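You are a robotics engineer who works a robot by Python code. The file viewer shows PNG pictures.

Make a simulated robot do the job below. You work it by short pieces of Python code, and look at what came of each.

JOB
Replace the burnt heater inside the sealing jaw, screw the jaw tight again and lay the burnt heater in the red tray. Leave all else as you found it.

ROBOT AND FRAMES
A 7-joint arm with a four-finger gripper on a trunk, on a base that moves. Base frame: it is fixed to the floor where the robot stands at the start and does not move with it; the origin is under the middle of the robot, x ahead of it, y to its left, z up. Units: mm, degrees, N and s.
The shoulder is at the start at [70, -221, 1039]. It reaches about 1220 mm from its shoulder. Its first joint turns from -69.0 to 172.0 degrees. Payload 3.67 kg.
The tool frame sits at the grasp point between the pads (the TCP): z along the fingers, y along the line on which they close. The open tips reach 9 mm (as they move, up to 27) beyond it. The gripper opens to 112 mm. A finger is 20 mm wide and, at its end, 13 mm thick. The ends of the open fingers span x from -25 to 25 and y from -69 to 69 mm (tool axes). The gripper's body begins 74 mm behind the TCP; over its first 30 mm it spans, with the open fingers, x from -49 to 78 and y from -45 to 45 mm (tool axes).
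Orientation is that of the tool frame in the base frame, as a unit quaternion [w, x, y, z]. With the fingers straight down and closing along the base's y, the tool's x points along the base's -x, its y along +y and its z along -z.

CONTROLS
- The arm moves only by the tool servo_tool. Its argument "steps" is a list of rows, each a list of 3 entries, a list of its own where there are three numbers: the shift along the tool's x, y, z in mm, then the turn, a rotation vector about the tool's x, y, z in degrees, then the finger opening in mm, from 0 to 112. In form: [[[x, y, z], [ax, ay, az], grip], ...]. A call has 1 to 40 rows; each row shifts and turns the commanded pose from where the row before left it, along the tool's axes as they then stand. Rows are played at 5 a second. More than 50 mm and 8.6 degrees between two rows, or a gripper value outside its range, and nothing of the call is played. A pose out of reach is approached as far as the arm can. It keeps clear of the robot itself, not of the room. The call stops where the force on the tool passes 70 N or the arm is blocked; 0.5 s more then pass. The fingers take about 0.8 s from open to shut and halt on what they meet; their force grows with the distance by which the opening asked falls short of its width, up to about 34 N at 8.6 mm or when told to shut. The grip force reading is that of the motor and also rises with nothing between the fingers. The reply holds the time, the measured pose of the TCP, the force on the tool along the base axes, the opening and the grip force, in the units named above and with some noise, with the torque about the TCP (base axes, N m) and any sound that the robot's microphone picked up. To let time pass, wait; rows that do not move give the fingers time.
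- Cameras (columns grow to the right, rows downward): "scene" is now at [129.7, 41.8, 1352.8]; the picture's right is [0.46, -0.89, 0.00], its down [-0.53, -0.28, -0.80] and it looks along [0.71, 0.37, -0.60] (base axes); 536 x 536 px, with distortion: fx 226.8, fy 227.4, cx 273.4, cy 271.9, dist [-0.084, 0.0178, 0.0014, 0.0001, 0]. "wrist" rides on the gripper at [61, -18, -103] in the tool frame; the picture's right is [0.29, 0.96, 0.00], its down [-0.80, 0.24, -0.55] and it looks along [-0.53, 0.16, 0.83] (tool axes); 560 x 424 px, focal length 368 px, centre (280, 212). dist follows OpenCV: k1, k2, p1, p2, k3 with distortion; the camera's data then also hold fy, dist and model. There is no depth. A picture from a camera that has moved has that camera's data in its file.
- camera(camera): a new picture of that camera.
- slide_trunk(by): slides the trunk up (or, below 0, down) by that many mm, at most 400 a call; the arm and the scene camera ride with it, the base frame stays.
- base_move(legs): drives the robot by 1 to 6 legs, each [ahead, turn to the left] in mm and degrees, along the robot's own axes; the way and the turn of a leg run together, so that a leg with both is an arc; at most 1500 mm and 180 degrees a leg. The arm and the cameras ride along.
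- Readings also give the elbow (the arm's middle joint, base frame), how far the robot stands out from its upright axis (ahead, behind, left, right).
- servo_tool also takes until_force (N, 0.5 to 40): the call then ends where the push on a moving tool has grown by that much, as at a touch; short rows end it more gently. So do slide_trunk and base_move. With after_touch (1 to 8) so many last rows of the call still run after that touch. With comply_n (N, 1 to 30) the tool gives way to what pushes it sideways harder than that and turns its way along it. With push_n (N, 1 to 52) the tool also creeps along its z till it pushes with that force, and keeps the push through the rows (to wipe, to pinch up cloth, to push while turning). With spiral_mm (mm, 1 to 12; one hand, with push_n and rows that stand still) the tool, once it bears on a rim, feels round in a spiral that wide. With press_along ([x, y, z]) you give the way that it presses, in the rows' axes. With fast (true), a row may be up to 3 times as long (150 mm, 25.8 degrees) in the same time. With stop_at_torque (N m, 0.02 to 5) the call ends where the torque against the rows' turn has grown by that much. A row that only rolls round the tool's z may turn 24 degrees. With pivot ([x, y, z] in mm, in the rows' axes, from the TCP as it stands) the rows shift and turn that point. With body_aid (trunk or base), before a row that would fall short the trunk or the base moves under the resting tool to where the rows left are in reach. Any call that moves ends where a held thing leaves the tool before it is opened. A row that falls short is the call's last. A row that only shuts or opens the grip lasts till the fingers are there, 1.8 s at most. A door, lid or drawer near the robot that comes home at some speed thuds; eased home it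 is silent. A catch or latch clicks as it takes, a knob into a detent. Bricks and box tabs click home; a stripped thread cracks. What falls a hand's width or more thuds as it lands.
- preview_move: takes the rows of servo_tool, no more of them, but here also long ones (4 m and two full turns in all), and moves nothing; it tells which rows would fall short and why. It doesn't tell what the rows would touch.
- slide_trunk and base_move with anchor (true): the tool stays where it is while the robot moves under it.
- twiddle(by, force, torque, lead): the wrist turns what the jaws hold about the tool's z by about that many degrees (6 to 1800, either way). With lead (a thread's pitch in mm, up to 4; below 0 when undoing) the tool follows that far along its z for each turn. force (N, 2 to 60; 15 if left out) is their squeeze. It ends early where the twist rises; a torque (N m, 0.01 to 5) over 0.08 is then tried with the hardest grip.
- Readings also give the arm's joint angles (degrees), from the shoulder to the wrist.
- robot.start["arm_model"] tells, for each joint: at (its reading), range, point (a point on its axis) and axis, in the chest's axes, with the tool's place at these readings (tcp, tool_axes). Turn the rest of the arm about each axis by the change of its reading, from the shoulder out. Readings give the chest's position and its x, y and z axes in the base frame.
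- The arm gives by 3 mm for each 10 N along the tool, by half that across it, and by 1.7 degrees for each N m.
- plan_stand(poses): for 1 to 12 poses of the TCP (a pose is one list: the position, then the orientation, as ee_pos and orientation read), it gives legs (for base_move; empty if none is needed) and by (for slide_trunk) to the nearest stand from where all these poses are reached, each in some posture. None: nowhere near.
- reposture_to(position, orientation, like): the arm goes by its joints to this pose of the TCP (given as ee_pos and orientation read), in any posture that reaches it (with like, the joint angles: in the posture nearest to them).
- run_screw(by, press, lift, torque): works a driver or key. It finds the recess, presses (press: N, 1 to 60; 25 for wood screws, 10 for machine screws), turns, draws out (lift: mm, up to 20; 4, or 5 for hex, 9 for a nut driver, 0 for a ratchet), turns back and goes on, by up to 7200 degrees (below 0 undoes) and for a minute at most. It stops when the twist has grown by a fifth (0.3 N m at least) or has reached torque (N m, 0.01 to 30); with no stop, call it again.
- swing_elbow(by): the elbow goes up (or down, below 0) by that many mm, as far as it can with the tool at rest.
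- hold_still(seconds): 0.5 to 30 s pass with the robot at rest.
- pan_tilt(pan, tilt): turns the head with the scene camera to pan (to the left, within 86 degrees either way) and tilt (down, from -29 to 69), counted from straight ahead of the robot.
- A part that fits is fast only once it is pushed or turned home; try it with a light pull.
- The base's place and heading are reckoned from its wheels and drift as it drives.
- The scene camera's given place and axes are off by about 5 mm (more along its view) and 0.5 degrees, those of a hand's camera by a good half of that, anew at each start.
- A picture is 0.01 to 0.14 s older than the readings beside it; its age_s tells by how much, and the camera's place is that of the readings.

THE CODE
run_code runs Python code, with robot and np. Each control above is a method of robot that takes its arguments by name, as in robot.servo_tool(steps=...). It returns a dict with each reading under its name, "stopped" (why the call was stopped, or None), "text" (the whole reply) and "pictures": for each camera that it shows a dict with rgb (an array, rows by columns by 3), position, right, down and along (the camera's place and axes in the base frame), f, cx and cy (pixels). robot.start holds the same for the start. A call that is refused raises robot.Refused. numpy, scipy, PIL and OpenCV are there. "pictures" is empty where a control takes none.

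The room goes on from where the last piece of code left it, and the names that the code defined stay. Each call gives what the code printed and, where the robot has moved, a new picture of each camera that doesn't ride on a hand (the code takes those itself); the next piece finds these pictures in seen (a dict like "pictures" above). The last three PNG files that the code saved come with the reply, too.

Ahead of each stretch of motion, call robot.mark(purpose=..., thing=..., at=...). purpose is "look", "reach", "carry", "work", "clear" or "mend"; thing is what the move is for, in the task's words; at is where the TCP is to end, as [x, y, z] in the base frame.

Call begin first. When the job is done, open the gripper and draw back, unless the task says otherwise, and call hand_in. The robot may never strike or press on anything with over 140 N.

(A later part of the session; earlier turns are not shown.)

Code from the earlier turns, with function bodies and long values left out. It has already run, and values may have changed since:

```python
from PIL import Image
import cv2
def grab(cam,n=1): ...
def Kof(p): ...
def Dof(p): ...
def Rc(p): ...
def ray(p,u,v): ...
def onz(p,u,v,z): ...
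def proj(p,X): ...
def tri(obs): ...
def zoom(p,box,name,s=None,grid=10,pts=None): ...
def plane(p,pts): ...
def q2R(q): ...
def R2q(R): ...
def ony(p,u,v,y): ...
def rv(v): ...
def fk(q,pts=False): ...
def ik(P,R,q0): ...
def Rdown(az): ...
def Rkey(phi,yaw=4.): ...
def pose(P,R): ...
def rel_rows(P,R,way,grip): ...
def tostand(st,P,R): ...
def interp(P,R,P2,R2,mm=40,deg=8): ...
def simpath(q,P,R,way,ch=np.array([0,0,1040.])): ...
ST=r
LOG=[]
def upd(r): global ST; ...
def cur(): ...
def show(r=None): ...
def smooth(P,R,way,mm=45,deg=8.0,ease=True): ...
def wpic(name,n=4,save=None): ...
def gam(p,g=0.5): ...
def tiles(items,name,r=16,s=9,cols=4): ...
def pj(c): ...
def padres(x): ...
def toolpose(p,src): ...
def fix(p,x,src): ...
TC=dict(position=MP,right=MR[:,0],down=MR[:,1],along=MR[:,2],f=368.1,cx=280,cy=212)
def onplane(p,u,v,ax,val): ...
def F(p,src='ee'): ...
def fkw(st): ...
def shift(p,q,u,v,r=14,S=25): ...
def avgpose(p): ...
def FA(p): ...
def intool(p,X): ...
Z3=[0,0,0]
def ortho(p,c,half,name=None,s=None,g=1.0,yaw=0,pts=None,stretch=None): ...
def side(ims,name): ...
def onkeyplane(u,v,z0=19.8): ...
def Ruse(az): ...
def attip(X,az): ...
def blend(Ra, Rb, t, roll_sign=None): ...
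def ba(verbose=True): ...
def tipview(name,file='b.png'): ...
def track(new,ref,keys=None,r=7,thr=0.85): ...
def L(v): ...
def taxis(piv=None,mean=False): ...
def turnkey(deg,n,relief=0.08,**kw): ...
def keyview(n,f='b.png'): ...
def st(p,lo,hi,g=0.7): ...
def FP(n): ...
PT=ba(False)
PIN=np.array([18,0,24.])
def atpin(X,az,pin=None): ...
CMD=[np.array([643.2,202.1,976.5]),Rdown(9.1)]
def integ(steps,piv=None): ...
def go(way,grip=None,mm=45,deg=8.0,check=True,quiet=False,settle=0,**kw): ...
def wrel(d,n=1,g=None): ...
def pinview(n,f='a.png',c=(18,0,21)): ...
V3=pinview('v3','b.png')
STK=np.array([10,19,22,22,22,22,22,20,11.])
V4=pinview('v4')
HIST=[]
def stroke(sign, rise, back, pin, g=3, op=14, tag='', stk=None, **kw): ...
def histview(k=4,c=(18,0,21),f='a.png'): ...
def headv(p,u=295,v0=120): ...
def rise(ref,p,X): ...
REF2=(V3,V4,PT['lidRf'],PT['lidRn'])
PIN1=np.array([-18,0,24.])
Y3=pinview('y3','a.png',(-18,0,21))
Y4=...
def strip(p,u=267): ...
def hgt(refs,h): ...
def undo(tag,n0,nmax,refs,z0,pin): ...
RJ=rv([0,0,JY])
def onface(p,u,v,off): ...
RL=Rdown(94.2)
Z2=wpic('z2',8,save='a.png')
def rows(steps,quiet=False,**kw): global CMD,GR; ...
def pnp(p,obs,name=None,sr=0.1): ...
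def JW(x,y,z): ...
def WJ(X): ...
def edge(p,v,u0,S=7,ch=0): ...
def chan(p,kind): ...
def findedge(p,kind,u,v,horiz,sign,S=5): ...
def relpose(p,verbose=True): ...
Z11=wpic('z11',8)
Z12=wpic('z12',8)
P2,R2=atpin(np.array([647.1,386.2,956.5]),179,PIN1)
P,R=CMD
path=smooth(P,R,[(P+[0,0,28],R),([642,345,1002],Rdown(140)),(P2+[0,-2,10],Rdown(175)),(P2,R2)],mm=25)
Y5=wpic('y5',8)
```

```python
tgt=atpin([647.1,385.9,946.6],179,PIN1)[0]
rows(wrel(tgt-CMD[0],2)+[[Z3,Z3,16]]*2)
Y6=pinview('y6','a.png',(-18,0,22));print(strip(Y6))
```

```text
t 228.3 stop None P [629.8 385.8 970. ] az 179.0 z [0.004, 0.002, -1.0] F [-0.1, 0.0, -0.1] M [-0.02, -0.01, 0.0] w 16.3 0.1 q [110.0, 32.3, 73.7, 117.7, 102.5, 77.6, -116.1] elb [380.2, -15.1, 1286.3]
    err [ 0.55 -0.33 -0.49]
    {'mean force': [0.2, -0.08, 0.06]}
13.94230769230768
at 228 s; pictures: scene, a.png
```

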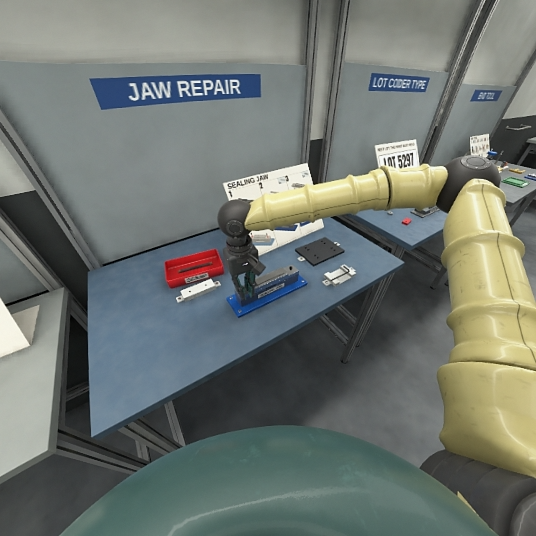

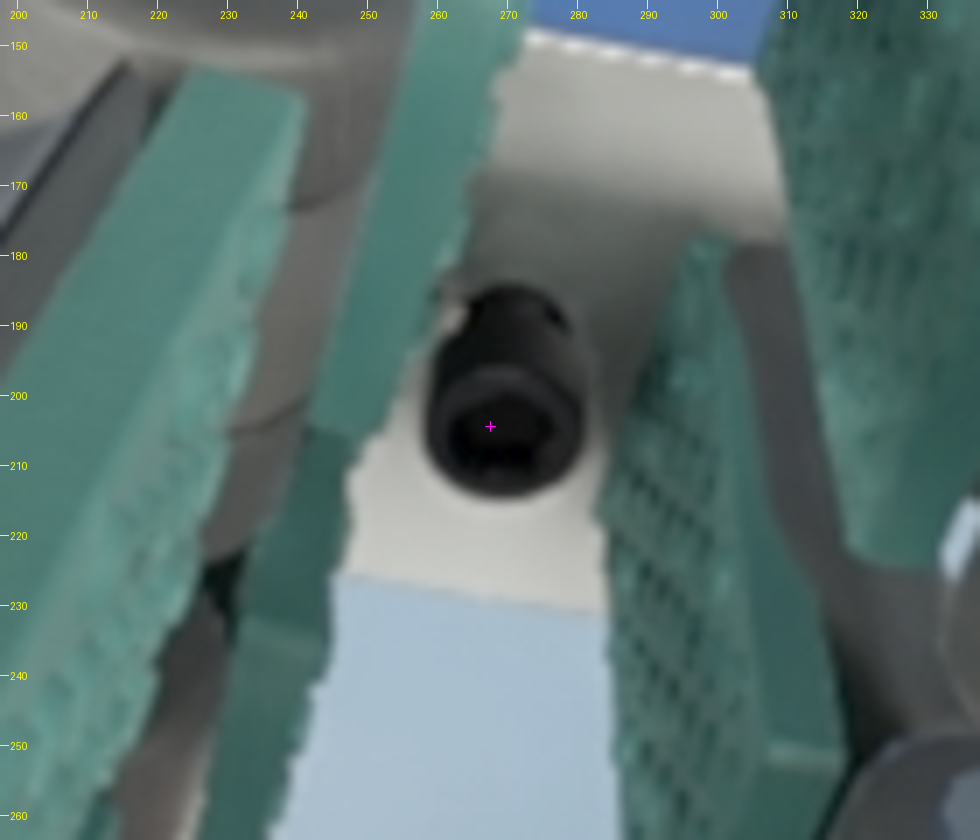

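```python
robot.mark(purpose='work',thing='left screw, running it in',at=L(atpin([647.1,386.3,943],9,PIN1)[0]))
rows(wrel([0,0.5,0],1,16)+[[Z3,Z3,4]])
Y7=wpic('y7');print(strip(Y7))
STS=np.array([8]+[14]*11+[8.])
rows([[[0,0,0.45 if i<3 else 0.06],[0,0,a],4] for i,a in enumerate(STS)],pivot=L(PIN1),fast=True,stop_at_torque=0.25)
Y8=wpic('y8');print(strip(Y3)-strip(Y8),taxis(PIN1))
tiles([(gam(p,.6),267,205) for p in (Y7,Y8,Y3)],'a.png',r=45,s=5)
```

```text
t 229.0 stop None P [628.9 386.5 970.2] az 179.0 z [0.004, 0.002, -1.0] F [-0.4, 0.8, 0.4] M [0.04, 0.0, 0.01] w 9.5 17.3 q [109.9, 32.2, 73.7, 117.6, 102.5, 77.6, -116.1] elb [380.2, -15.1, 1286.3]
    err [-0.29 -0.08 -0.2 ]
13.68838304552591
t 232.0 stop None P [664.8 388.1 970.3] az 8.6 z [-0.002, -0.0, -1.0] F [-0.2, -0.4, 4.7] M [-0.02, 0.11, 0.0] w 8.9 14.8 q [120.9, 25.2, 59.5, 112.4, 111.6, 66.0, 47.4] elb [390.6, 42.0, 1374.3]
    err [-0.14 -0.79  1.71]
2.8816533809867906 [ 0.    0.02 -0.01]
at 232 s; pictures: scene, t.png, a.png
```

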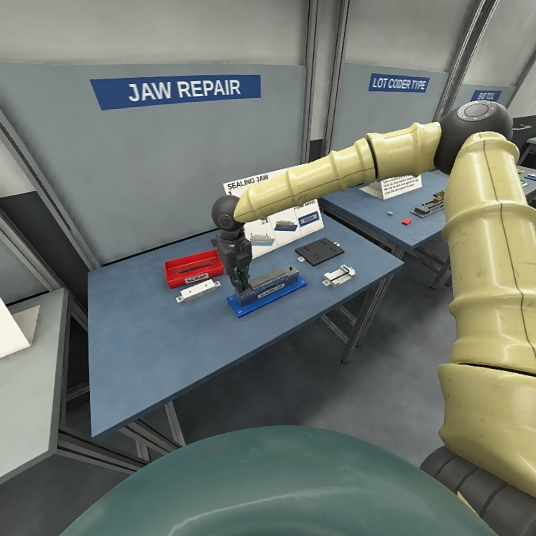

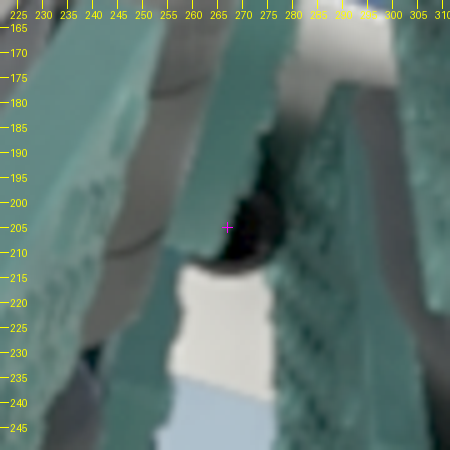

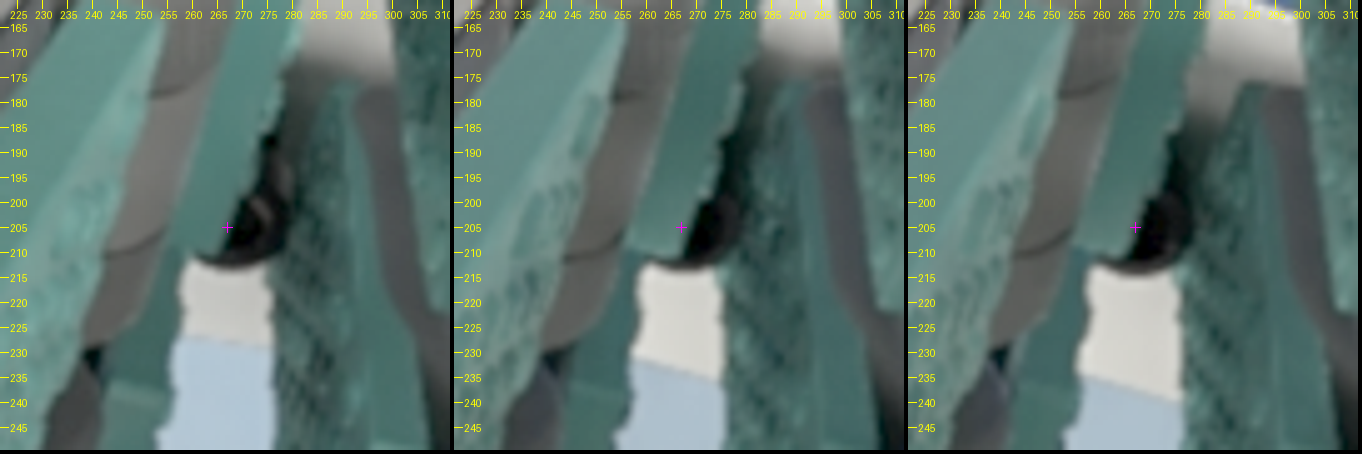

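```python
def runin(tag,n0,n1,refs,z0,zmin,pin,g=3,**kw):
    for n in range(n0,n1):
        back=(CMD[0]+CMD[1]@pin)[2]-max(z0-0.5*n,zmin)
        r=stroke(+1,-0.6 if z0-0.5*n>zmin else -0.3,float(np.clip(back,-2.5,2)),pin,g=g,tag=tag+str(n+1),**kw)
        if r is None: break
        h=HIST[-1];a,b=hgt(refs,(h[0],h[2],h[1]));print('     rise px start(179) %.1f end(9) %.1f'%(b,a))
        if r['stopped'] or np.linalg.norm(r['wrist_force'])>16 or r['width']<8 or abs(taxis(pin)[2])>0.09: break
runin('s1d',1,3,(Y3,Y4),946.6,943.0,PIN1)
histview(2,c=(-18,0,21))
```

```text
s1d2 t 237.6 F1 [-0.6 -1.   0. ] F2 [-1.8, 1.3, -0.4] Tz 0.01 w 9.7 9.7 21.0 pin [647.89 385.85 945.59] cmd [647.4  386.04 945.59] az 9 
     rise px start(179) 6.5 end(9) 2.5
s1d3 t 243.1 F1 [-1.5 -1.7  0.6] F2 [-0.3, 1.3, 3.7] Tz 0.01 w 9.7 9.7 22.9 pin [647.   386.25 945.4 ] cmd [647.29 386.14 944.88] az 9 
     rise px start(179) 5.2 end(9) 1.7
at 243 s; pictures: scene, t.png, a.png
```

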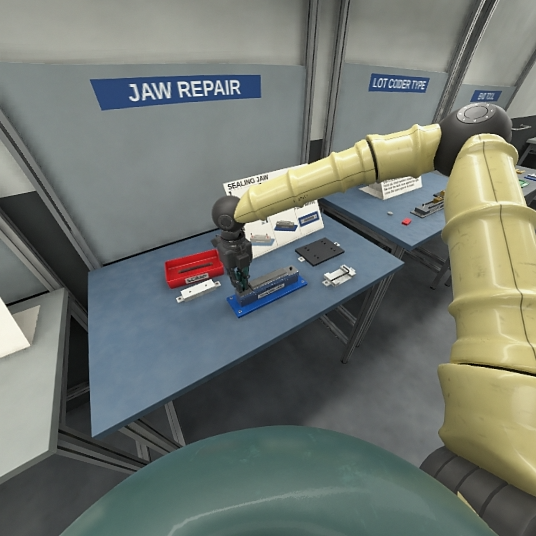

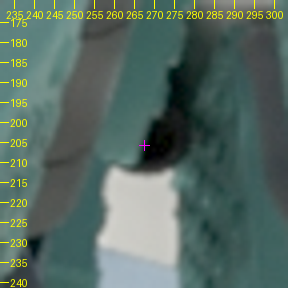

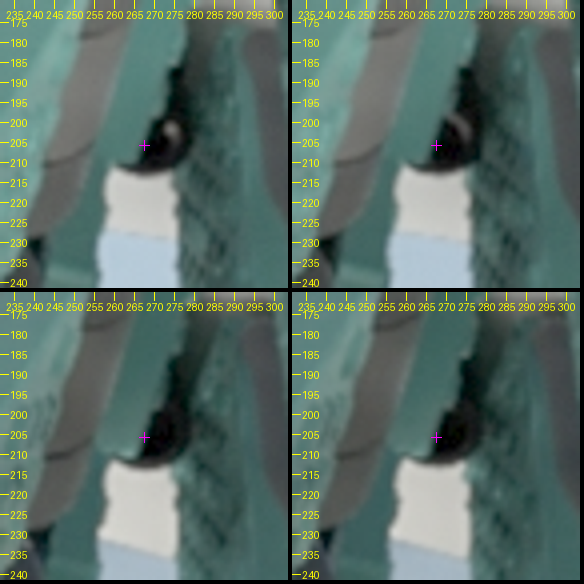

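```python
BL={'f':JW(32.2,122.3,893.9),'n':JW(-32.2,122.3,893.9)}
def blob(p,u,v,r=4):
    g=p['rgb'].astype(float).mean(2)
    gs=cv2.GaussianBlur(g,(0,0),2)-cv2.GaussianBlur(g,(0,0),6)
    u,v=int(round(u)),int(round(v));w=gs[v-6:v+7,u-6:u+7];j,i=np.unravel_index(w.argmin(),w.shape);u+=i-6;v+=j-6
    sub=lambda l,c,r_:0.5*(l-r_)/(l-2*c+r_)
    return u+sub(*gs[v,u-1:u+2]),v+sub(*gs[v-1:v+2,u])
def lidleft(p,b,hz):
    c=FA(p);uv=blob(p,*proj(c,BL[b])[0]);off=WJ(onz(c,*uv,893.9))-WJ(BL[b])
    g=p['rgb'][:,266:269,0].astype(float).mean(1);v=np.arange(200,255);d=g[v+1]-g[v]
    pk=lambda d,i:v[i]+.5+.5*(d[i-1]-d[i+1])/(d[i-1]-2*d[i]+d[i+1])
    i=d[1:-1].argmax()+1;j=i+d[i:-1].argmin()
    return 'lid edge %.2f head edge %.2f'%((WJ(onz(c,267,pk(d,j),938.6))-off)[0],(WJ(onz(c,267,pk(d,i),hz))-off)[0]),off[:2]
print(lidleft(Y3,'f',944.3),lidleft(Y4,'n',944.8))
for h in HIST:
    if h[0].startswith('s1u'): n=int(h[0][3:]);print(h[0],lidleft(h[1],'f',944.3+.47*(n-1)),lidleft(h[2],'n',944.3+.47*n))
    if h[0].startswith('s1d'): n=int(h[0][3:]);print(h[0],lidleft(h[2],'f',948.4-.47*n),lidleft(h[1],'n',948.4-.47*(n-1)))
```

```text
('lid edge -19.16 head edge -4.11', array([-1.14, -0.59])) ('lid edge 19.06 head edge 4.11', array([-1.07, -0.79]))
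s1u2 ('lid edge -18.98 head edge -3.98', array([-0.12, -0.43])) ('lid edge 19.11 head edge 4.27', array([-1.36, -0.51]))
s1u3 ('lid edge -19.23 head edge -4.39', array([-0.68,  0.48])) ('lid edge 19.36 head edge 4.60', array([-0.59, -0.72]))
s1u4 ('lid edge -19.35 head edge -4.34', array([-0.95, -0.84])) ('lid edge 18.99 head edge 4.16', array([-0.85, -0.54]))
s1u5 ('lid edge -19.49 head edge -4.34', array([-1.6 , -0.14])) ('lid edge 19.16 head edge 4.41', array([-0.43, -0.25]))
s1u6 ('lid edge -19.64 head edge -4.51', array([-0.52, -0.22])) ('lid edge 18.88 head edge 4.32', array([-1.11, -0.17]))
s1u7 ('lid edge -19.33 head edge -4.50', array([-1.85, -0.28])) ('lid edge 19.18 head edge 4.60', array([-0.29, -0.85]))
s1u8 ('lid edge -19.70 head edge -4.67', array([-1.44, -0.31])) ('lid edge 19.41 head edge 4.72', array([-1.27, -0.53]))
s1u9 ('lid edge -19.28 head edge -4.49', array([-0.68,  0.21])) ('lid edge 19.28 head edge 5.79', array([-1.06, -0.95]))
s1d2 ('lid edge -20.63 head edge -4.71', array([-0.34, -0.65])) ('lid edge 18.16 head edge 4.41', array([-0.84, -0.98]))
s1d3 ('lid edge -20.22 head edge -4.29', array([-1.18, -0.47])) ('lid edge 18.51 head edge 4.39', array([-1.44, -0.32]))
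at 243 s; pictures: none, as the robot has not moved
```

```python
runin('s1d',3,8,(Y3,Y4),946.6,943.1,PIN1)
histview(4,c=(-18,0,21))
```

```text
s1d4 t 248.7 F1 [0.5 2.5 0. ] F2 [6.2, 1.0, 1.8] Tz 0.03 w 9.8 9.8 22.6 pin [647.74 385.77 943.42] cmd [646.98 385.98 944.04] az 9 
     rise px start(179) 5.0 end(9) 0.8
s1d5 t 254.8 F1 [-1.4 -2.4  0.6] F2 [2.0, -1.5, 0.9] Tz -0.02 w 9.8 9.7 19.8 pin [647.56 386.06 943.26] cmd [647.3  385.91 943.55] az 9 
     rise px start(179) 4.3 end(9) 0.5
s1d6 t 260.1 F1 [ 0.4 -0.2 -0.1] F2 [-1.8, -5.6, 1.9] Tz 0.03 w 9.7 9.7 22.9 pin [646.38 385.07 943.07] cmd [647.21 385.93 943.07] az 9 
     rise px start(179) 3.6 end(9) -0.1
s1d7 t 266.2 F1 [-1.5 -2.2  0.9] F2 [1.6, -0.9, 2.3] Tz 0.02 w 8.8 8.8 25.4 pin [646.84 387.08 943.89] cmd [646.93 385.85 943.13] az 9 
     rise px start(179) 2.9 end(9) -1.1
s1d8 t 271.3 F1 [-2.2 -0.7  0.2] F2 [0.0, 0.9, 1.0] Tz -0.00 w 8.8 8.8 20.8 pin [647.26 387.15 944.36] cmd [647.15 386.22 943.26] az 9 
     rise px start(179) 2.1 end(9) -1.5
at 271 s; pictures: scene, t.png, a.png
```

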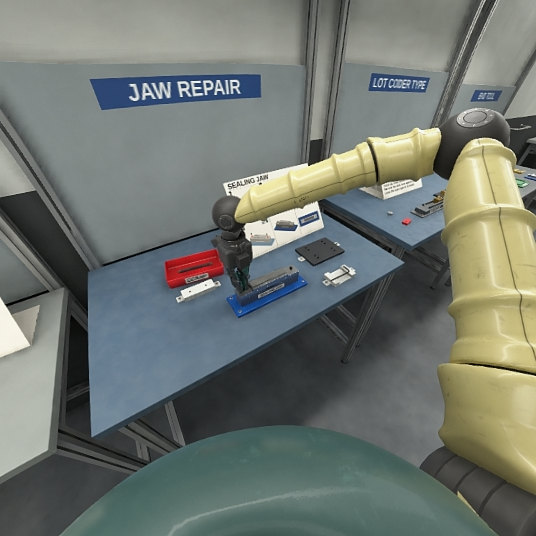

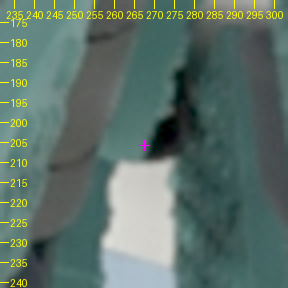

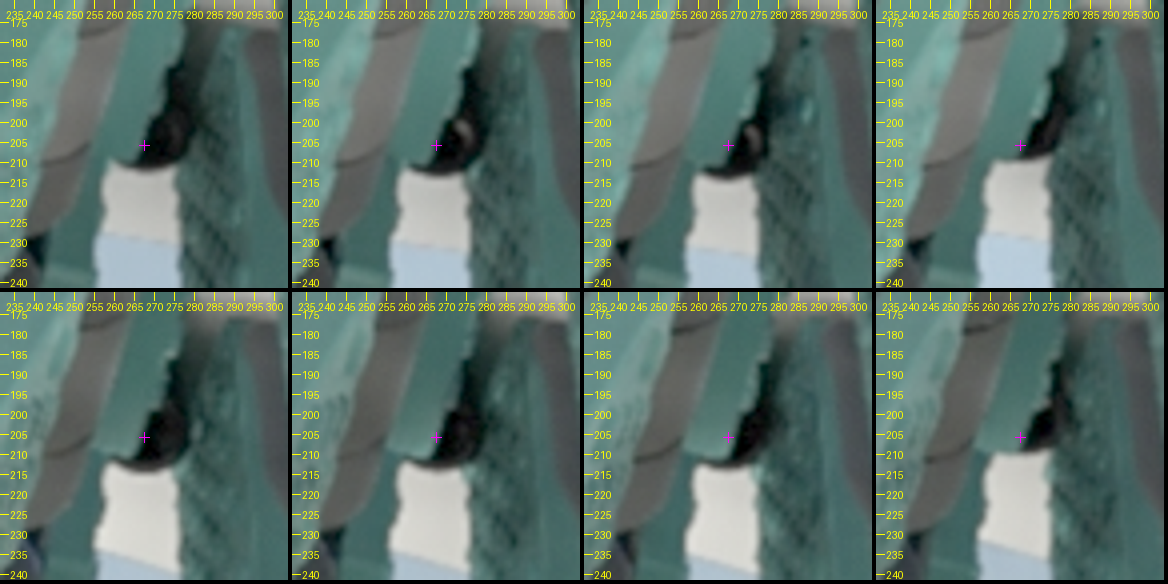

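```python
def seat(tag,pin,zmin,refs,g=2,tq=0.09):
    n=len(STK);az=np.degrees(np.arctan2(CMD[1][1,0],CMD[1][0,0]))%360;sc=(179-az)/170;back=float(np.clip((CMD[0]+CMD[1]@pin)[2]-zmin,-2,2))
    rows([[Z3,Z3,14]]+[[[0,0,back/n],[0,0,-a*sc],14] for a in STK]+[[Z3,Z3,14],[Z3,Z3,g]],pivot=L(pin),fast=True)
    a=grab('wrist');a['st']=LOG[-1]
    r=rows([[[0,0,0.01],[0,0,8.5],g]]*20,pivot=L(pin),stop_at_torque=tq)
    b=grab('wrist');b['st']=LOG[-1];HIST.append((tag,a,b));print(taxis(pin))
    return r
r=seat('s1d9',PIN1,942.9,(Y3,Y4))
print(strip(Y4)-strip(HIST[-1][1]))
histview(1,c=(-18,0,21))
```

```text
t 274.2 stop None P [629.8 386.3 966.6] az 179.2 z [0.004, 0.004, -1.0] F [-1.6, 3.5, 2.3] M [0.03, 0.01, 0.08] w 9.7 33.3 q [108.4, 32.5, 74.8, 117.8, 101.2, 78.3, -115.9] elb [385.5, -18.4, 1278.7]
    err [ 0.52 -0.06 -0.06]
    {'mean force': [-0.46, 1.82, 1.3]}
t 278.9 stop stopped in row 20: the torque grew by the amount asked; the commanded pose is now the measured one P [663.  395.  967.7] az 28.2 z [0.003, -0.003, -1.0] F [0.0, 0.1, 2.1] M [-0.04, 0.04, -0.02] w 8.7 33.8 q [118.2, 26.1, 62.9, 112.7, 109.1, 68.8, 30.0] elb [395.6, 30.6, 1354.6]
    err [-0.    0.02  0.63]
[-0.02  0.01 -0.02]
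1.1436768505851944
at 279 s; pictures: scene, t.png, a.png
```

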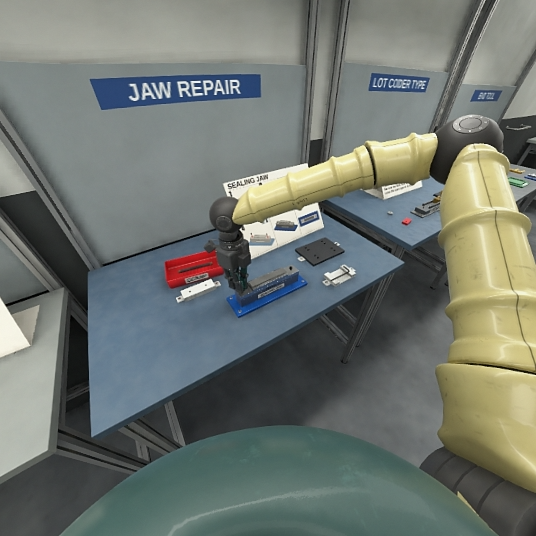

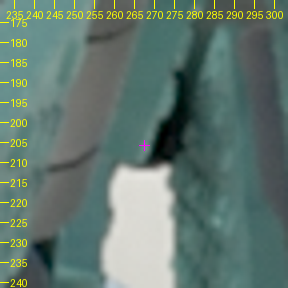

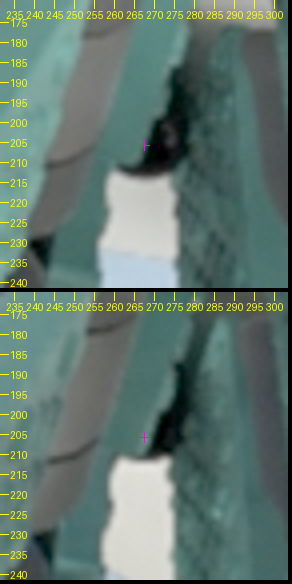

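```python
robot.mark(purpose='clear',thing='left screw',at=L(cur()[0]+[0,0,16]))
rows([[Z3,Z3,15]],quiet=True)
AG=JW(-0.6,48,941.5)
robot.mark(purpose='reach',thing='cover and body of the sealing jaw',at=L(AG))
P,R=CMD
path=smooth(P,R,[(P+[0,0,17],R),([655,365,998],Rdown(62)),(AG+[0,0,45],RL),(AG,RL)],mm=20)
rows(rel_rows(P,R,path,[15,15,15]+[58]*(len(path)-3))+[[Z3,Z3,50]])
Q1=wpic('q1',4)
robot.mark(purpose='work',thing='squaring the cover on the jaw',at=L(AG))
rows([[Z3,Z3,28],[Z3,Z3,28]])
Q2=wpic('q2',4,save='a.png')
for uv in [(215,335)]: pass
print([round(edge(p,v,u),2) for p in (Q1,Q2) for v,u in [(300,190),(300,293)]])
```

```text
t 282.9 stop None P [649.7 343.3 942.8] az 94.3 z [0.001, 0.001, -1.0] F [-0.2, 0.1, 0.3] M [0.0, 0.0, -0.03] w 50.1 0.1 q [111.9, 33.5, 66.8, 114.9, 102.5, 73.1, -37.3] elb [368.0, -22.2, 1295.3]
    err [-0.68 -1.03  1.06]
t 283.9 stop None P [649.5 343.4 943.4] az 94.1 z [0.001, 0.001, -1.0] F [-0.8, 1.4, 0.4] M [-0.39, 0.46, -0.17] w 40.0 33.8 q [112.0, 33.6, 66.9, 114.9, 102.5, 73.1, -37.3] elb [368.0, -23.2, 1298.2]
    err [-0.73 -0.7   1.35]
    {'mean force': [-0.95, 0.19, 0.2]}
[np.float64(190.61), np.float64(296.98), np.float64(193.03), np.float64(298.7)]
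at 284 s; pictures: scene, a.png
```

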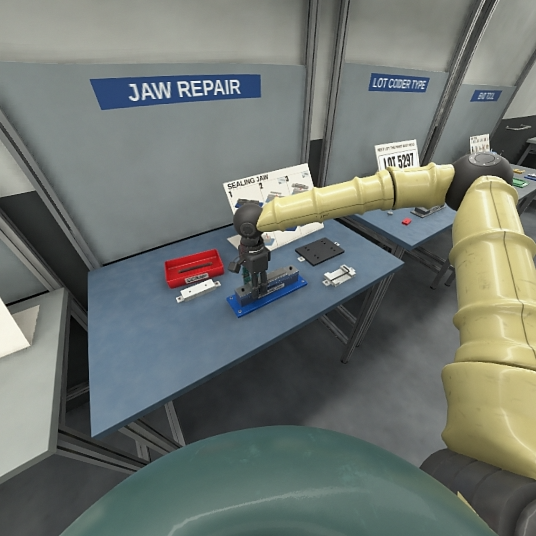

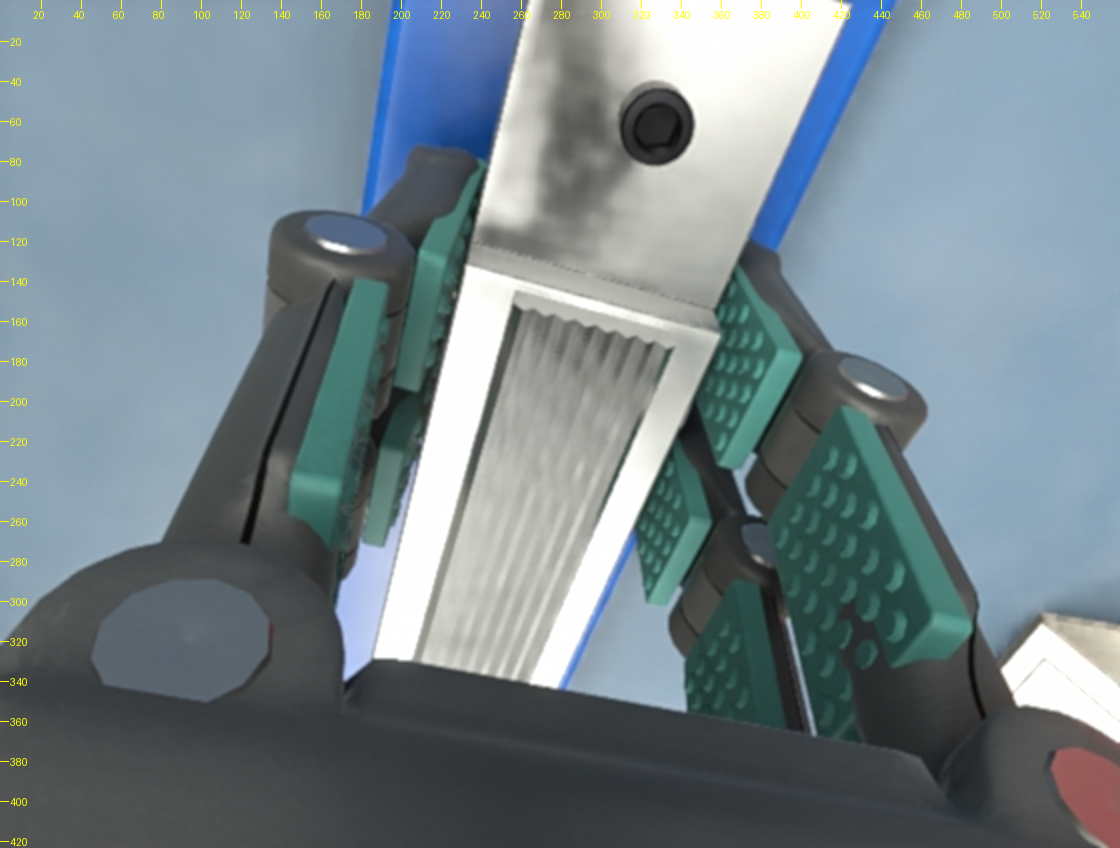

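```python
robot.mark(purpose='clear',thing='sealing jaw',at=L(cur()[0]+[0,0,45]))
rows([[Z3,Z3,54]],quiet=True)
Q3=wpic('q3',12)
def headc(p,u,v,r=24,thr=70):
    g=p['rgb'].astype(float).mean(2)[int(v-r):int(v+r),int(u-r):int(u+r)];m=np.clip((thr+25-g)/50,0,1);jj,ii=np.indices(m.shape)
    return int(u-r)+(m*ii).sum()/m.sum(),int(v-r)+(m*jj).sum()/m.sum()
for p in (Q1,Q2,Q3):
    c=FA(p);d=shift(Q2,p,327,62,r=22,S=10)[0]
    hx=WJ(onz(c,327.8+d[0],62.5+d[1],944.4))
    e=[WJ(onz(c,*findedge(p,'gray',u,v,True,sg,S=8)[0],938.6))[0] for u,v,sg in [(254,40,1),(392,78,-1)]]
    e2=[WJ(onz(c,*findedge(p,'gray',u,v,True,sg,S=8)[0],946.5))[0] for u,v,sg in [(189,315,1),(286,325,-1)]]
    b=[WJ(onz(c,*findedge(p,'gray',u,v,True,sg,S=7)[0],889))[0] for u,v,sg in [(189,40,-1),(412,78,1)]]
    print(hx,'lid mid - screw %.2f'%(np.mean(e)-hx[0]),'right part %.2f'%(np.mean(e2)-hx[0]),'plate mid - screw %.2f'%(np.mean(b)-hx[0]))
ortho(FA(Q3),onz(FA(Q3),327.8+d[0],62.5+d[1],944.4),7,'b.png',s=50,stretch=(0,70))
P2,R2=atpin(np.array([660.4,206.4,956.5]),179,PIN)
robot.mark(purpose='reach',thing='right screw',at=L(P2-[0,0,10]))
P,R=CMD
path=smooth(P,R,[(P+[0,-3,45],R),([668,265,1002],Rdown(140)),(P2+[0,2,10],Rdown(175)),(P2,R2)],mm=25)
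rows(rel_rows(P,R,path,[54,54,54,54]+[16]*(len(path)-4))+[[Z3,Z3,16]])
X2=wpic('x2',8);zoom(gam(X2,.7),(220,30,380,190),'a.png',pts=list(proj(TC,[[18,0,32]]))+list(proj(FA(X2),[JW(0,-90,948.5),JW(0,-90,938.6),PT['lidRn'],JW(19.7,-90,938.6)])))
```

```text
[ -0.92  89.75 944.4 ] lid mid - screw -0.59 right part -0.73 plate mid - screw -0.17
[ -1.68  89.59 944.4 ] lid mid - screw -0.11 right part -0.31 plate mid - screw -0.10
[ -1.71  89.62 944.4 ] lid mid - screw -0.07 right part -0.19 plate mid - screw -0.16
t 287.8 stop None P [680.3 206.4 976.9] az 179.1 z [0.0, 0.0, -1.0] F [-0.2, 0.7, 0.3] M [-0.01, 0.01, 0.01] w 16.1 0.1 q [108.6, 44.2, 72.8, 107.5, 101.5, 82.4, -137.6] elb [298.5, -83.5, 1258.1]
    err [ 1.52  0.27 -2.86]
at 288 s; pictures: scene, b.png, a.png
```

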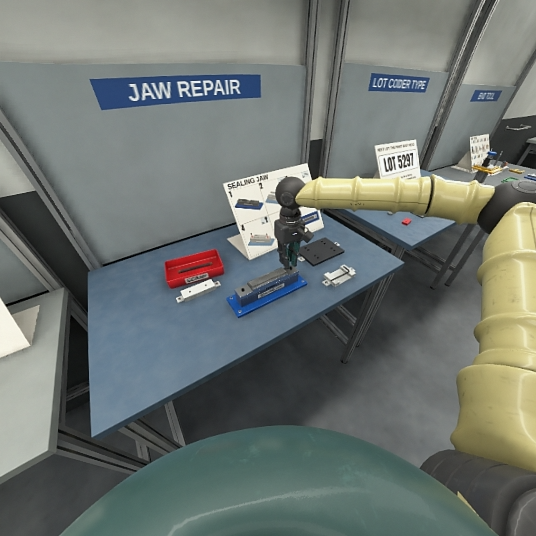

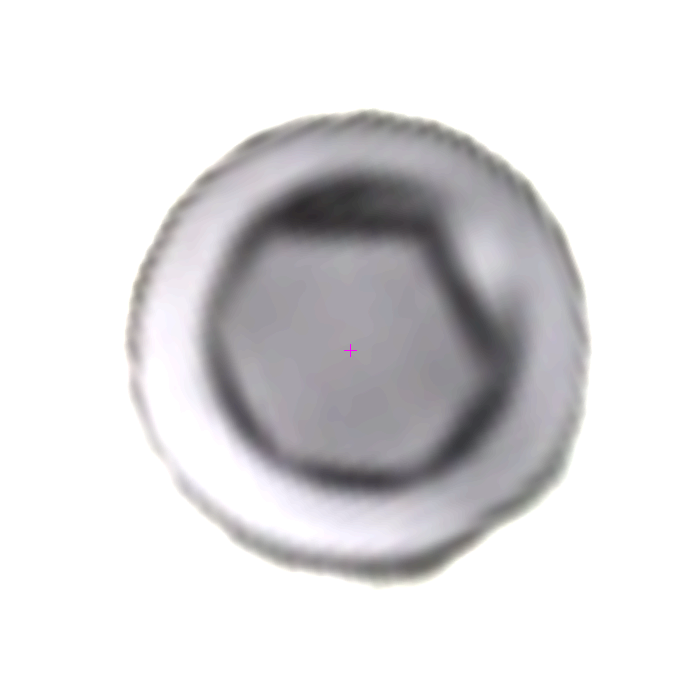

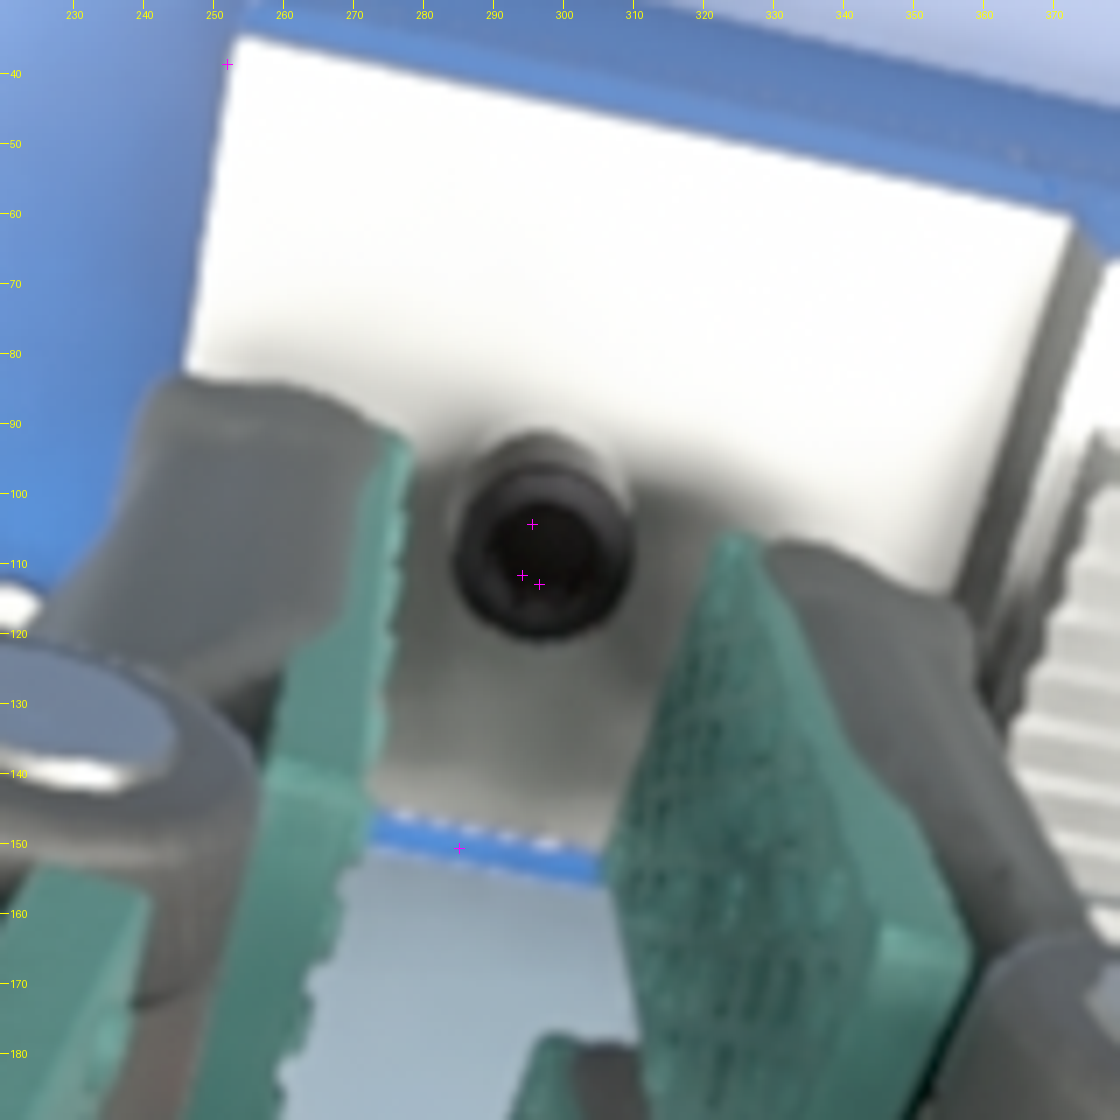

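```python
tgt=atpin([660.3,206.5,946.4],179,PIN)[0]
rows(wrel(tgt-CMD[0],2)+[[Z3,Z3,16]]*2)
X3=pinview('x3','a.png',(18,0,22))
```

```text
t 288.9 stop None P [679.4 204.4 969. ] az 179.1 z [-0.002, 0.002, -1.0] F [0.0, -0.2, -0.2] M [0.0, 0.02, 0.01] w 16.1 0.0 q [108.1, 44.3, 72.4, 107.7, 101.0, 81.8, -137.3] elb [303.1, -85.6, 1255.4]
    err [ 0.88 -1.43 -1.13]
    {'mean force': [0.15, -0.08, -0.1]}
at 289 s; pictures: scene, a.png
```

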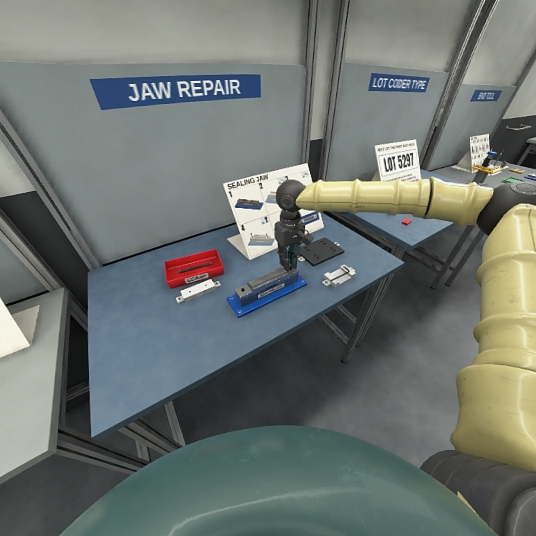

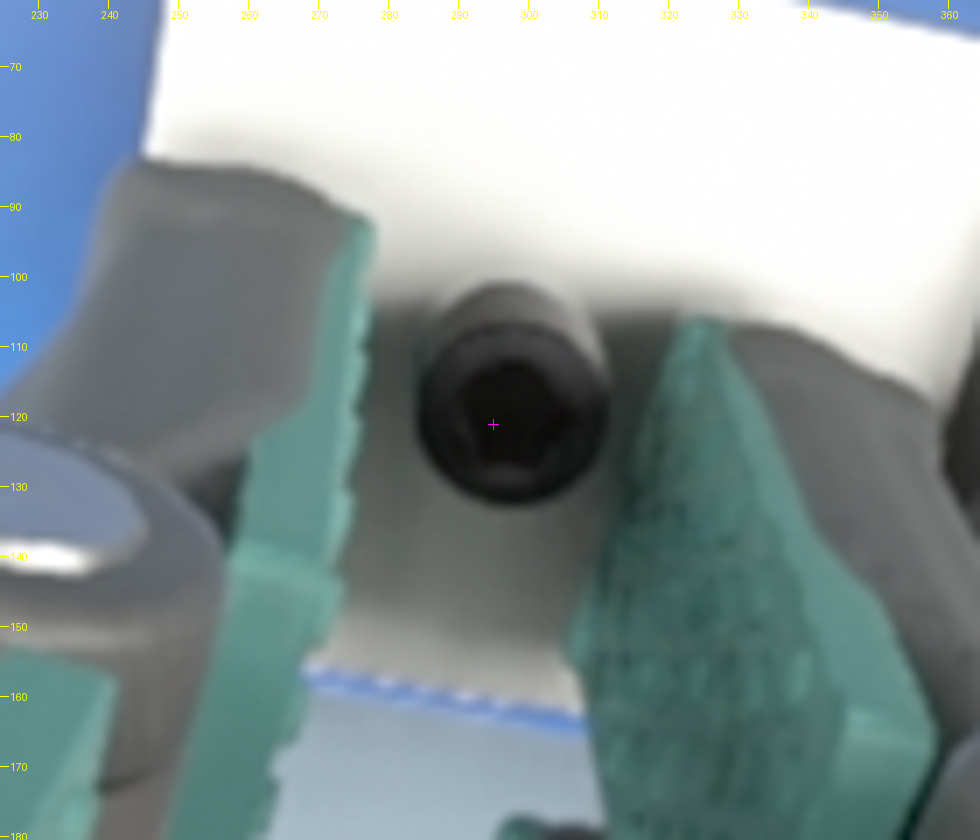

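```python
robot.mark(purpose='work',thing='right screw, running it in',at=L(atpin([660.3,206.5,943],9,PIN)[0]))
rows(wrel([-0.5,0.6,0.2],1,16)+[[Z3,Z3,4]])
X4=wpic('x4')
rows([[[0,0,0.45 if i<3 else 0.06],[0,0,a],4] for i,a in enumerate(STS)],pivot=L(PIN),fast=True,stop_at_torque=0.25)
X5=wpic('x5');print(hgt(REF2,('',X5,X4)),taxis(PIN))
if not ST['stopped']: runin('s2d',1,3,REF2,946.6,943.2,PIN)
histview(2)
```

```text
t 289.8 stop None P [679.3 206.6 970.1] az 179.1 z [-0.002, 0.0, -1.0] F [0.9, 1.9, -0.5] M [0.03, -0.06, -0.07] w 9.4 22.8 q [108.1, 44.3, 72.4, 107.8, 101.0, 81.8, -137.3] elb [303.1, -85.6, 1255.4]
    err [ 1.05  0.19 -0.22]
t 292.8 stop None P [642.4 203.7 968.6] az 8.9 z [0.0, -0.004, -1.0] F [-1.1, -0.2, 0.6] M [0.01, 0.02, -0.02] w 9.4 22.7 q [117.4, 45.1, 61.4, 113.0, 104.5, 75.5, 33.3] elb [272.5, -84.1, 1304.2]
    err [-0.09 -0.15  0.2 ]
(np.float64(3.182016835403621), np.float64(2.92644998109357)) [ 0.01  0.   -0.02]
s2d2 t 298.1 F1 [1.6 4.3 0.6] F2 [1.2, -2.1, 7.2] Tz 0.02 w 8.9 8.9 25.0 pin [660.62 206.17 946.68] cmd [660.05 206.59 945.52] az 9 
     rise px start(179) 1.3 end(9) 1.9
s2d3 t 303.4 F1 [-0.6 -1.3  0.3] F2 [0.9, -2.3, 0.1] Tz 0.00 w 9.2 9.2 23.7 pin [661.7  206.23 943.42] cmd [660.47 206.48 944.42] az 9 
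     rise px start(179) 2.2 end(9) 3.1
at 303 s; pictures: scene, t.png, a.png
```

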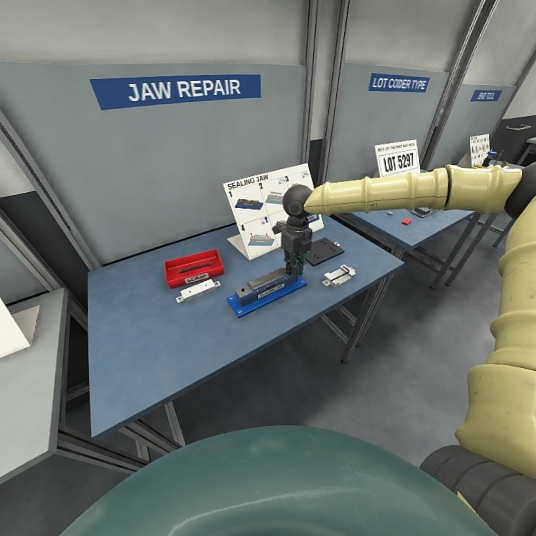

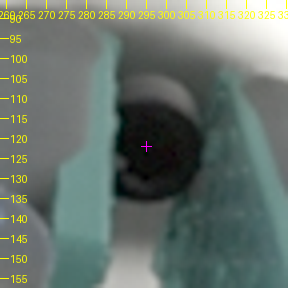

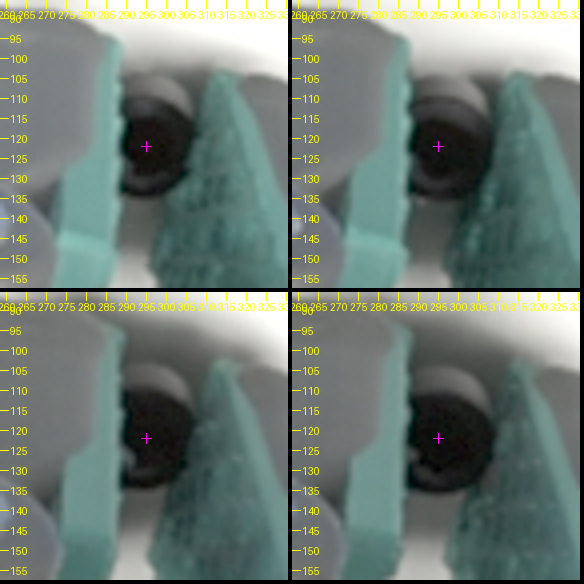

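```python
def h2(p):
    c=FA(p);P,R=avgpose(p);sg=np.sign(R[0,0])   # +1: camera on the far side
    lo=findedge(p,'gray',*proj(c,JW(-19.6*sg,-90-(1.0 if sg>0 else -1.0)*0,938.6))[0]+[2,0],False,-1,S=8)[0]
    hi=findedge(p,'gray',*proj(c,JW(19.6*sg,-100,938.6))[0],False,1,S=8)[0]
    xl=WJ(onz(c,*lo,938.6))[0];xh=WJ(onz(c,*hi,938.6))[0];hv=headv(p)
    x0=WJ(onz(c,295,hv,938.6))[0];x1=WJ(onz(c,295,hv,948.6))[0]
    xs=(x0-(xl+xh)/2)*39.4/abs(xh-xl)
    return round((-4.5*sg-xs)/(x1-x0)*10,2)
print('ref',h2(V3),h2(V4))
for h in HIST:
    if h[0].startswith('s2u'): print(h[0],h2(h[1]),h2(h[2]))
print('s2d1',h2(X5),h2(X4))
for h in HIST:
    if h[0].startswith('s2d'): print(h[0],h2(h[2]),h2(h[1]))
```

```text
ref 19.16 -1.92
s2u2 13.79 7.35
s2u3 16.67 7.75
s2u4 15.31 8.22
s2u5 16.82 9.1
s2u6 11.97 9.8
s2u7 19.65 10.13
s2u8 7.15 16.22
s2d1 15.95 10.04
s2d2 16.78 9.73
s2d3 14.64 9.22
at 303 s; pictures: none, as the robot has not moved
```

```python
runin('s2d',3,7,REF2,946.6,943.3,PIN)
print([h2(h[1]) for h in HIST[-4:]])
histview(4)
```

```text
s2d4 t 309.1 F1 [-2.8 -1.3 -0.2] F2 [9.5, 3.0, -0.7] Tz 0.00 w 9.2 9.2 21.0 pin [661.47 206.74 943.07] cmd [659.94 206.45 944.11] az 9 
     rise px start(179) 1.7 end(9) 1.7
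s2d5 t 314.8 F1 [ 0.9 -3.2  1.1] F2 [-2.7, -0.6, 0.0] Tz -0.01 w 10.2 10.2 19.8 pin [660.69 206.32 943.4 ] cmd [660.39 206.58 943.86] az 9 
     rise px start(179) 0.6 end(9) 1.2
s2d6 t 320.2 F1 [ 0.8 -2.7  0.2] F2 [1.8, 1.4, 1.4] Tz -0.03 w 10.2 10.2 22.8 pin [660.67 207.17 944.9 ] cmd [660.38 206.48 943.87] az 9 
     rise px start(179) 0.9 end(9) 0.3
s2d7 t 325.5 F1 [-1.7 -2.6  0.6] F2 [5.0, -3.0, 2.8] Tz 0.02 w 9.7 9.7 22.0 pin [661.99 207.52 941.87] cmd [660.46 206.79 942.56] az 9 
     rise px start(179) 1.0 end(9) 0.4
[np.float64(9.23), np.float64(8.26), np.float64(8.18), np.float64(7.98)]
at 325 s; pictures: scene, t.png, a.png
```

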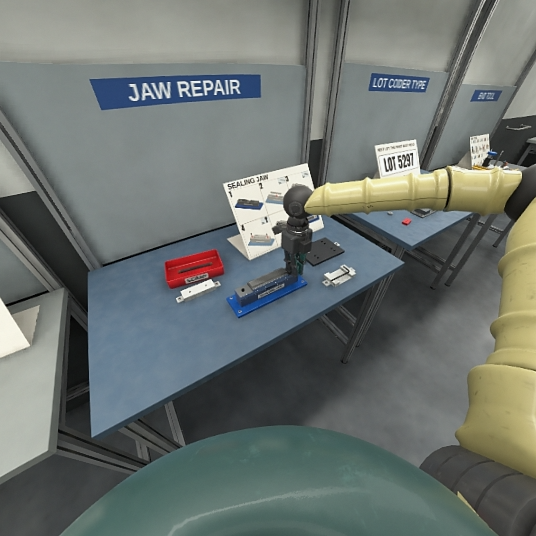

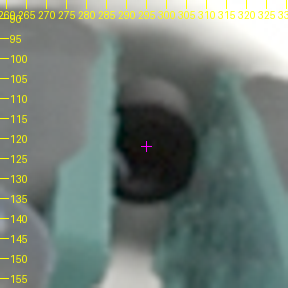

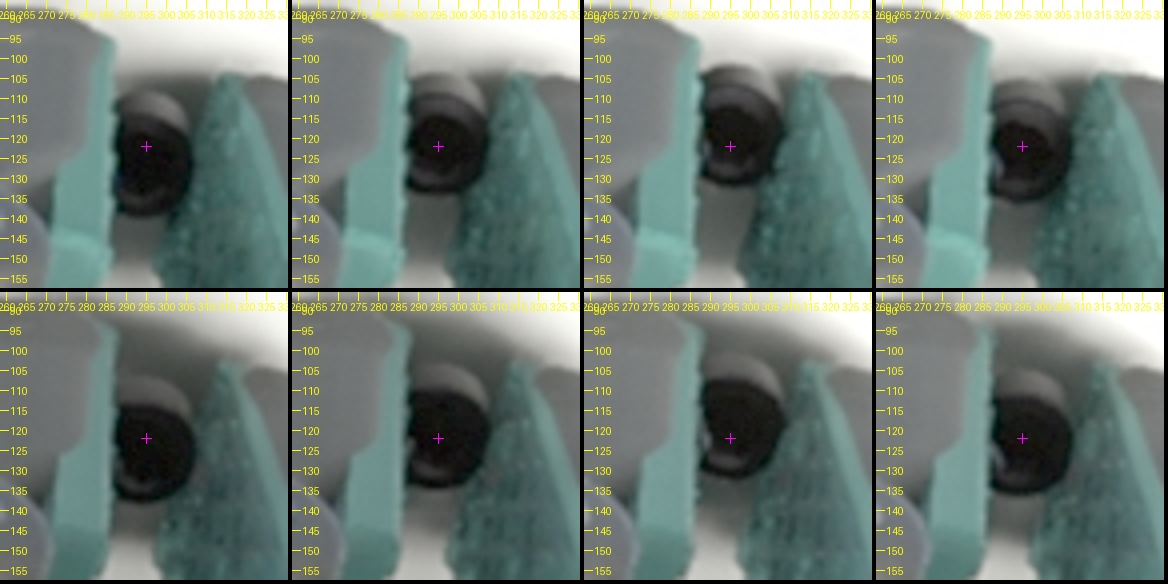

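```python
for i in range(8,11):
    r=seat('s2d%d'%i,PIN,943.2,REF2,tq=0.11);print(h2(HIST[-1][1]))
    if r['stopped']: break
histview(2)
```

```text
t 328.8 stop None P [677.2 206.7 968.2] az 179.2 z [-0.006, 0.0, -1.0] F [-0.6, -3.2, 1.5] M [-0.05, 0.05, 0.0] w 8.8 33.7 q [107.9, 44.4, 72.6, 107.9, 100.8, 81.9, -137.2] elb [299.7, -87.1, 1250.9]
    err [-1.01  0.06  0.88]
    {'mean force': [0.09, -1.99, 0.17]}
t 333.2 stop None P [642.7 205.1 966.9] az 8.9 z [0.008, -0.003, -1.0] F [7.2, 1.9, 1.5] M [0.06, -0.17, 0.02] w 8.8 33.4 q [117.2, 45.3, 61.4, 113.2, 103.9, 74.9, 33.6] elb [272.1, -82.0, 1304.7]
    err [ 0.43  0.85 -0.11]
[0.01 0.03 0.01]
8.49
t 337.0 stop None P [680.5 207.3 967.8] az 179.1 z [-0.002, 0.002, -1.0] F [-0.6, -1.3, -0.1] M [-0.03, 0.08, 0.05] w 8.8 33.5 q [107.9, 44.2, 72.5, 107.7, 100.8, 81.7, -137.3] elb [297.5, -83.4, 1252.6]
    err [1.94 0.39 0.46]
    {'mean force': [0.38, -0.51, -0.16]}
t 339.9 stop stopped in row 12: the torque grew by the amount asked; the commanded pose is now the measured one P [659.4 187.7 967.9] az 87.1 z [0.0, 0.0, -1.0] F [-3.2, -1.9, 1.6] M [0.04, 0.04, 0.03] w 8.8 34.1 q [113.0, 46.1, 66.1, 109.9, 102.7, 78.5, -46.7] elb [280.2, -91.8, 1276.4]
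    err [-0.48 -0.28  0.48]
[ 0.06 -0.04 -0.03]
7.21
at 340 s; pictures: scene, t.png, a.png
```

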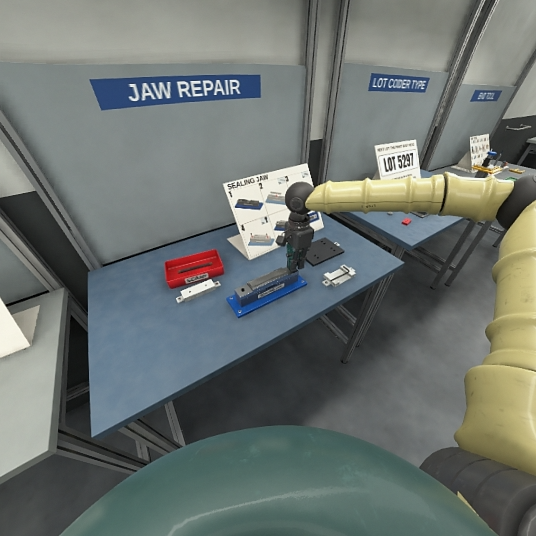

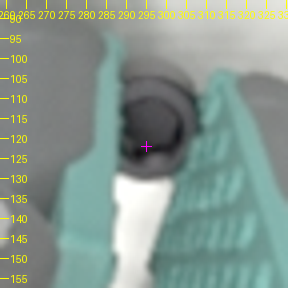

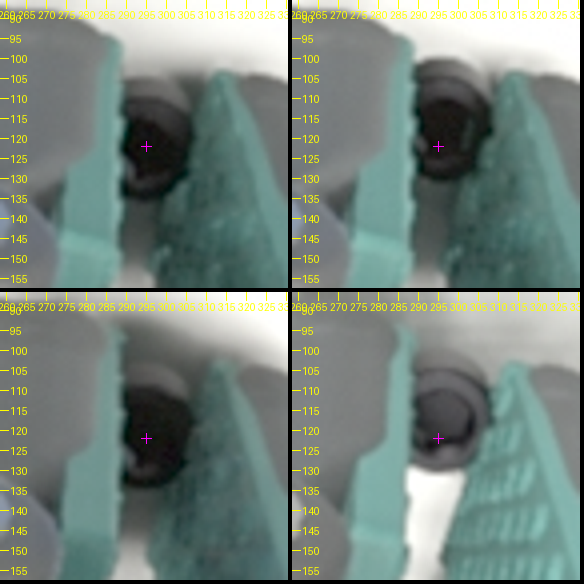

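```python
for i in range(4):
    rows([[Z3,[0,0,8],2]]*2,pivot=L(PIN),quiet=True);t=taxis(PIN);show();print(t)
    if abs(t[2])>0.08: break
```

```text
t 340.8 stop None P [654.4 188.9 968. ] az 71.6 z [0.0, 0.0, -1.0] F [-1.4, -2.1, 1.4] M [-0.02, -0.01, 0.14] w 9.5 33.5 q [114.2, 46.1, 64.8, 110.7, 103.1, 77.6, -30.9] elb [274.3, -90.1, 1286.2]
[ 0.01 -0.04  0.13]
at 341 s; pictures: scene
```

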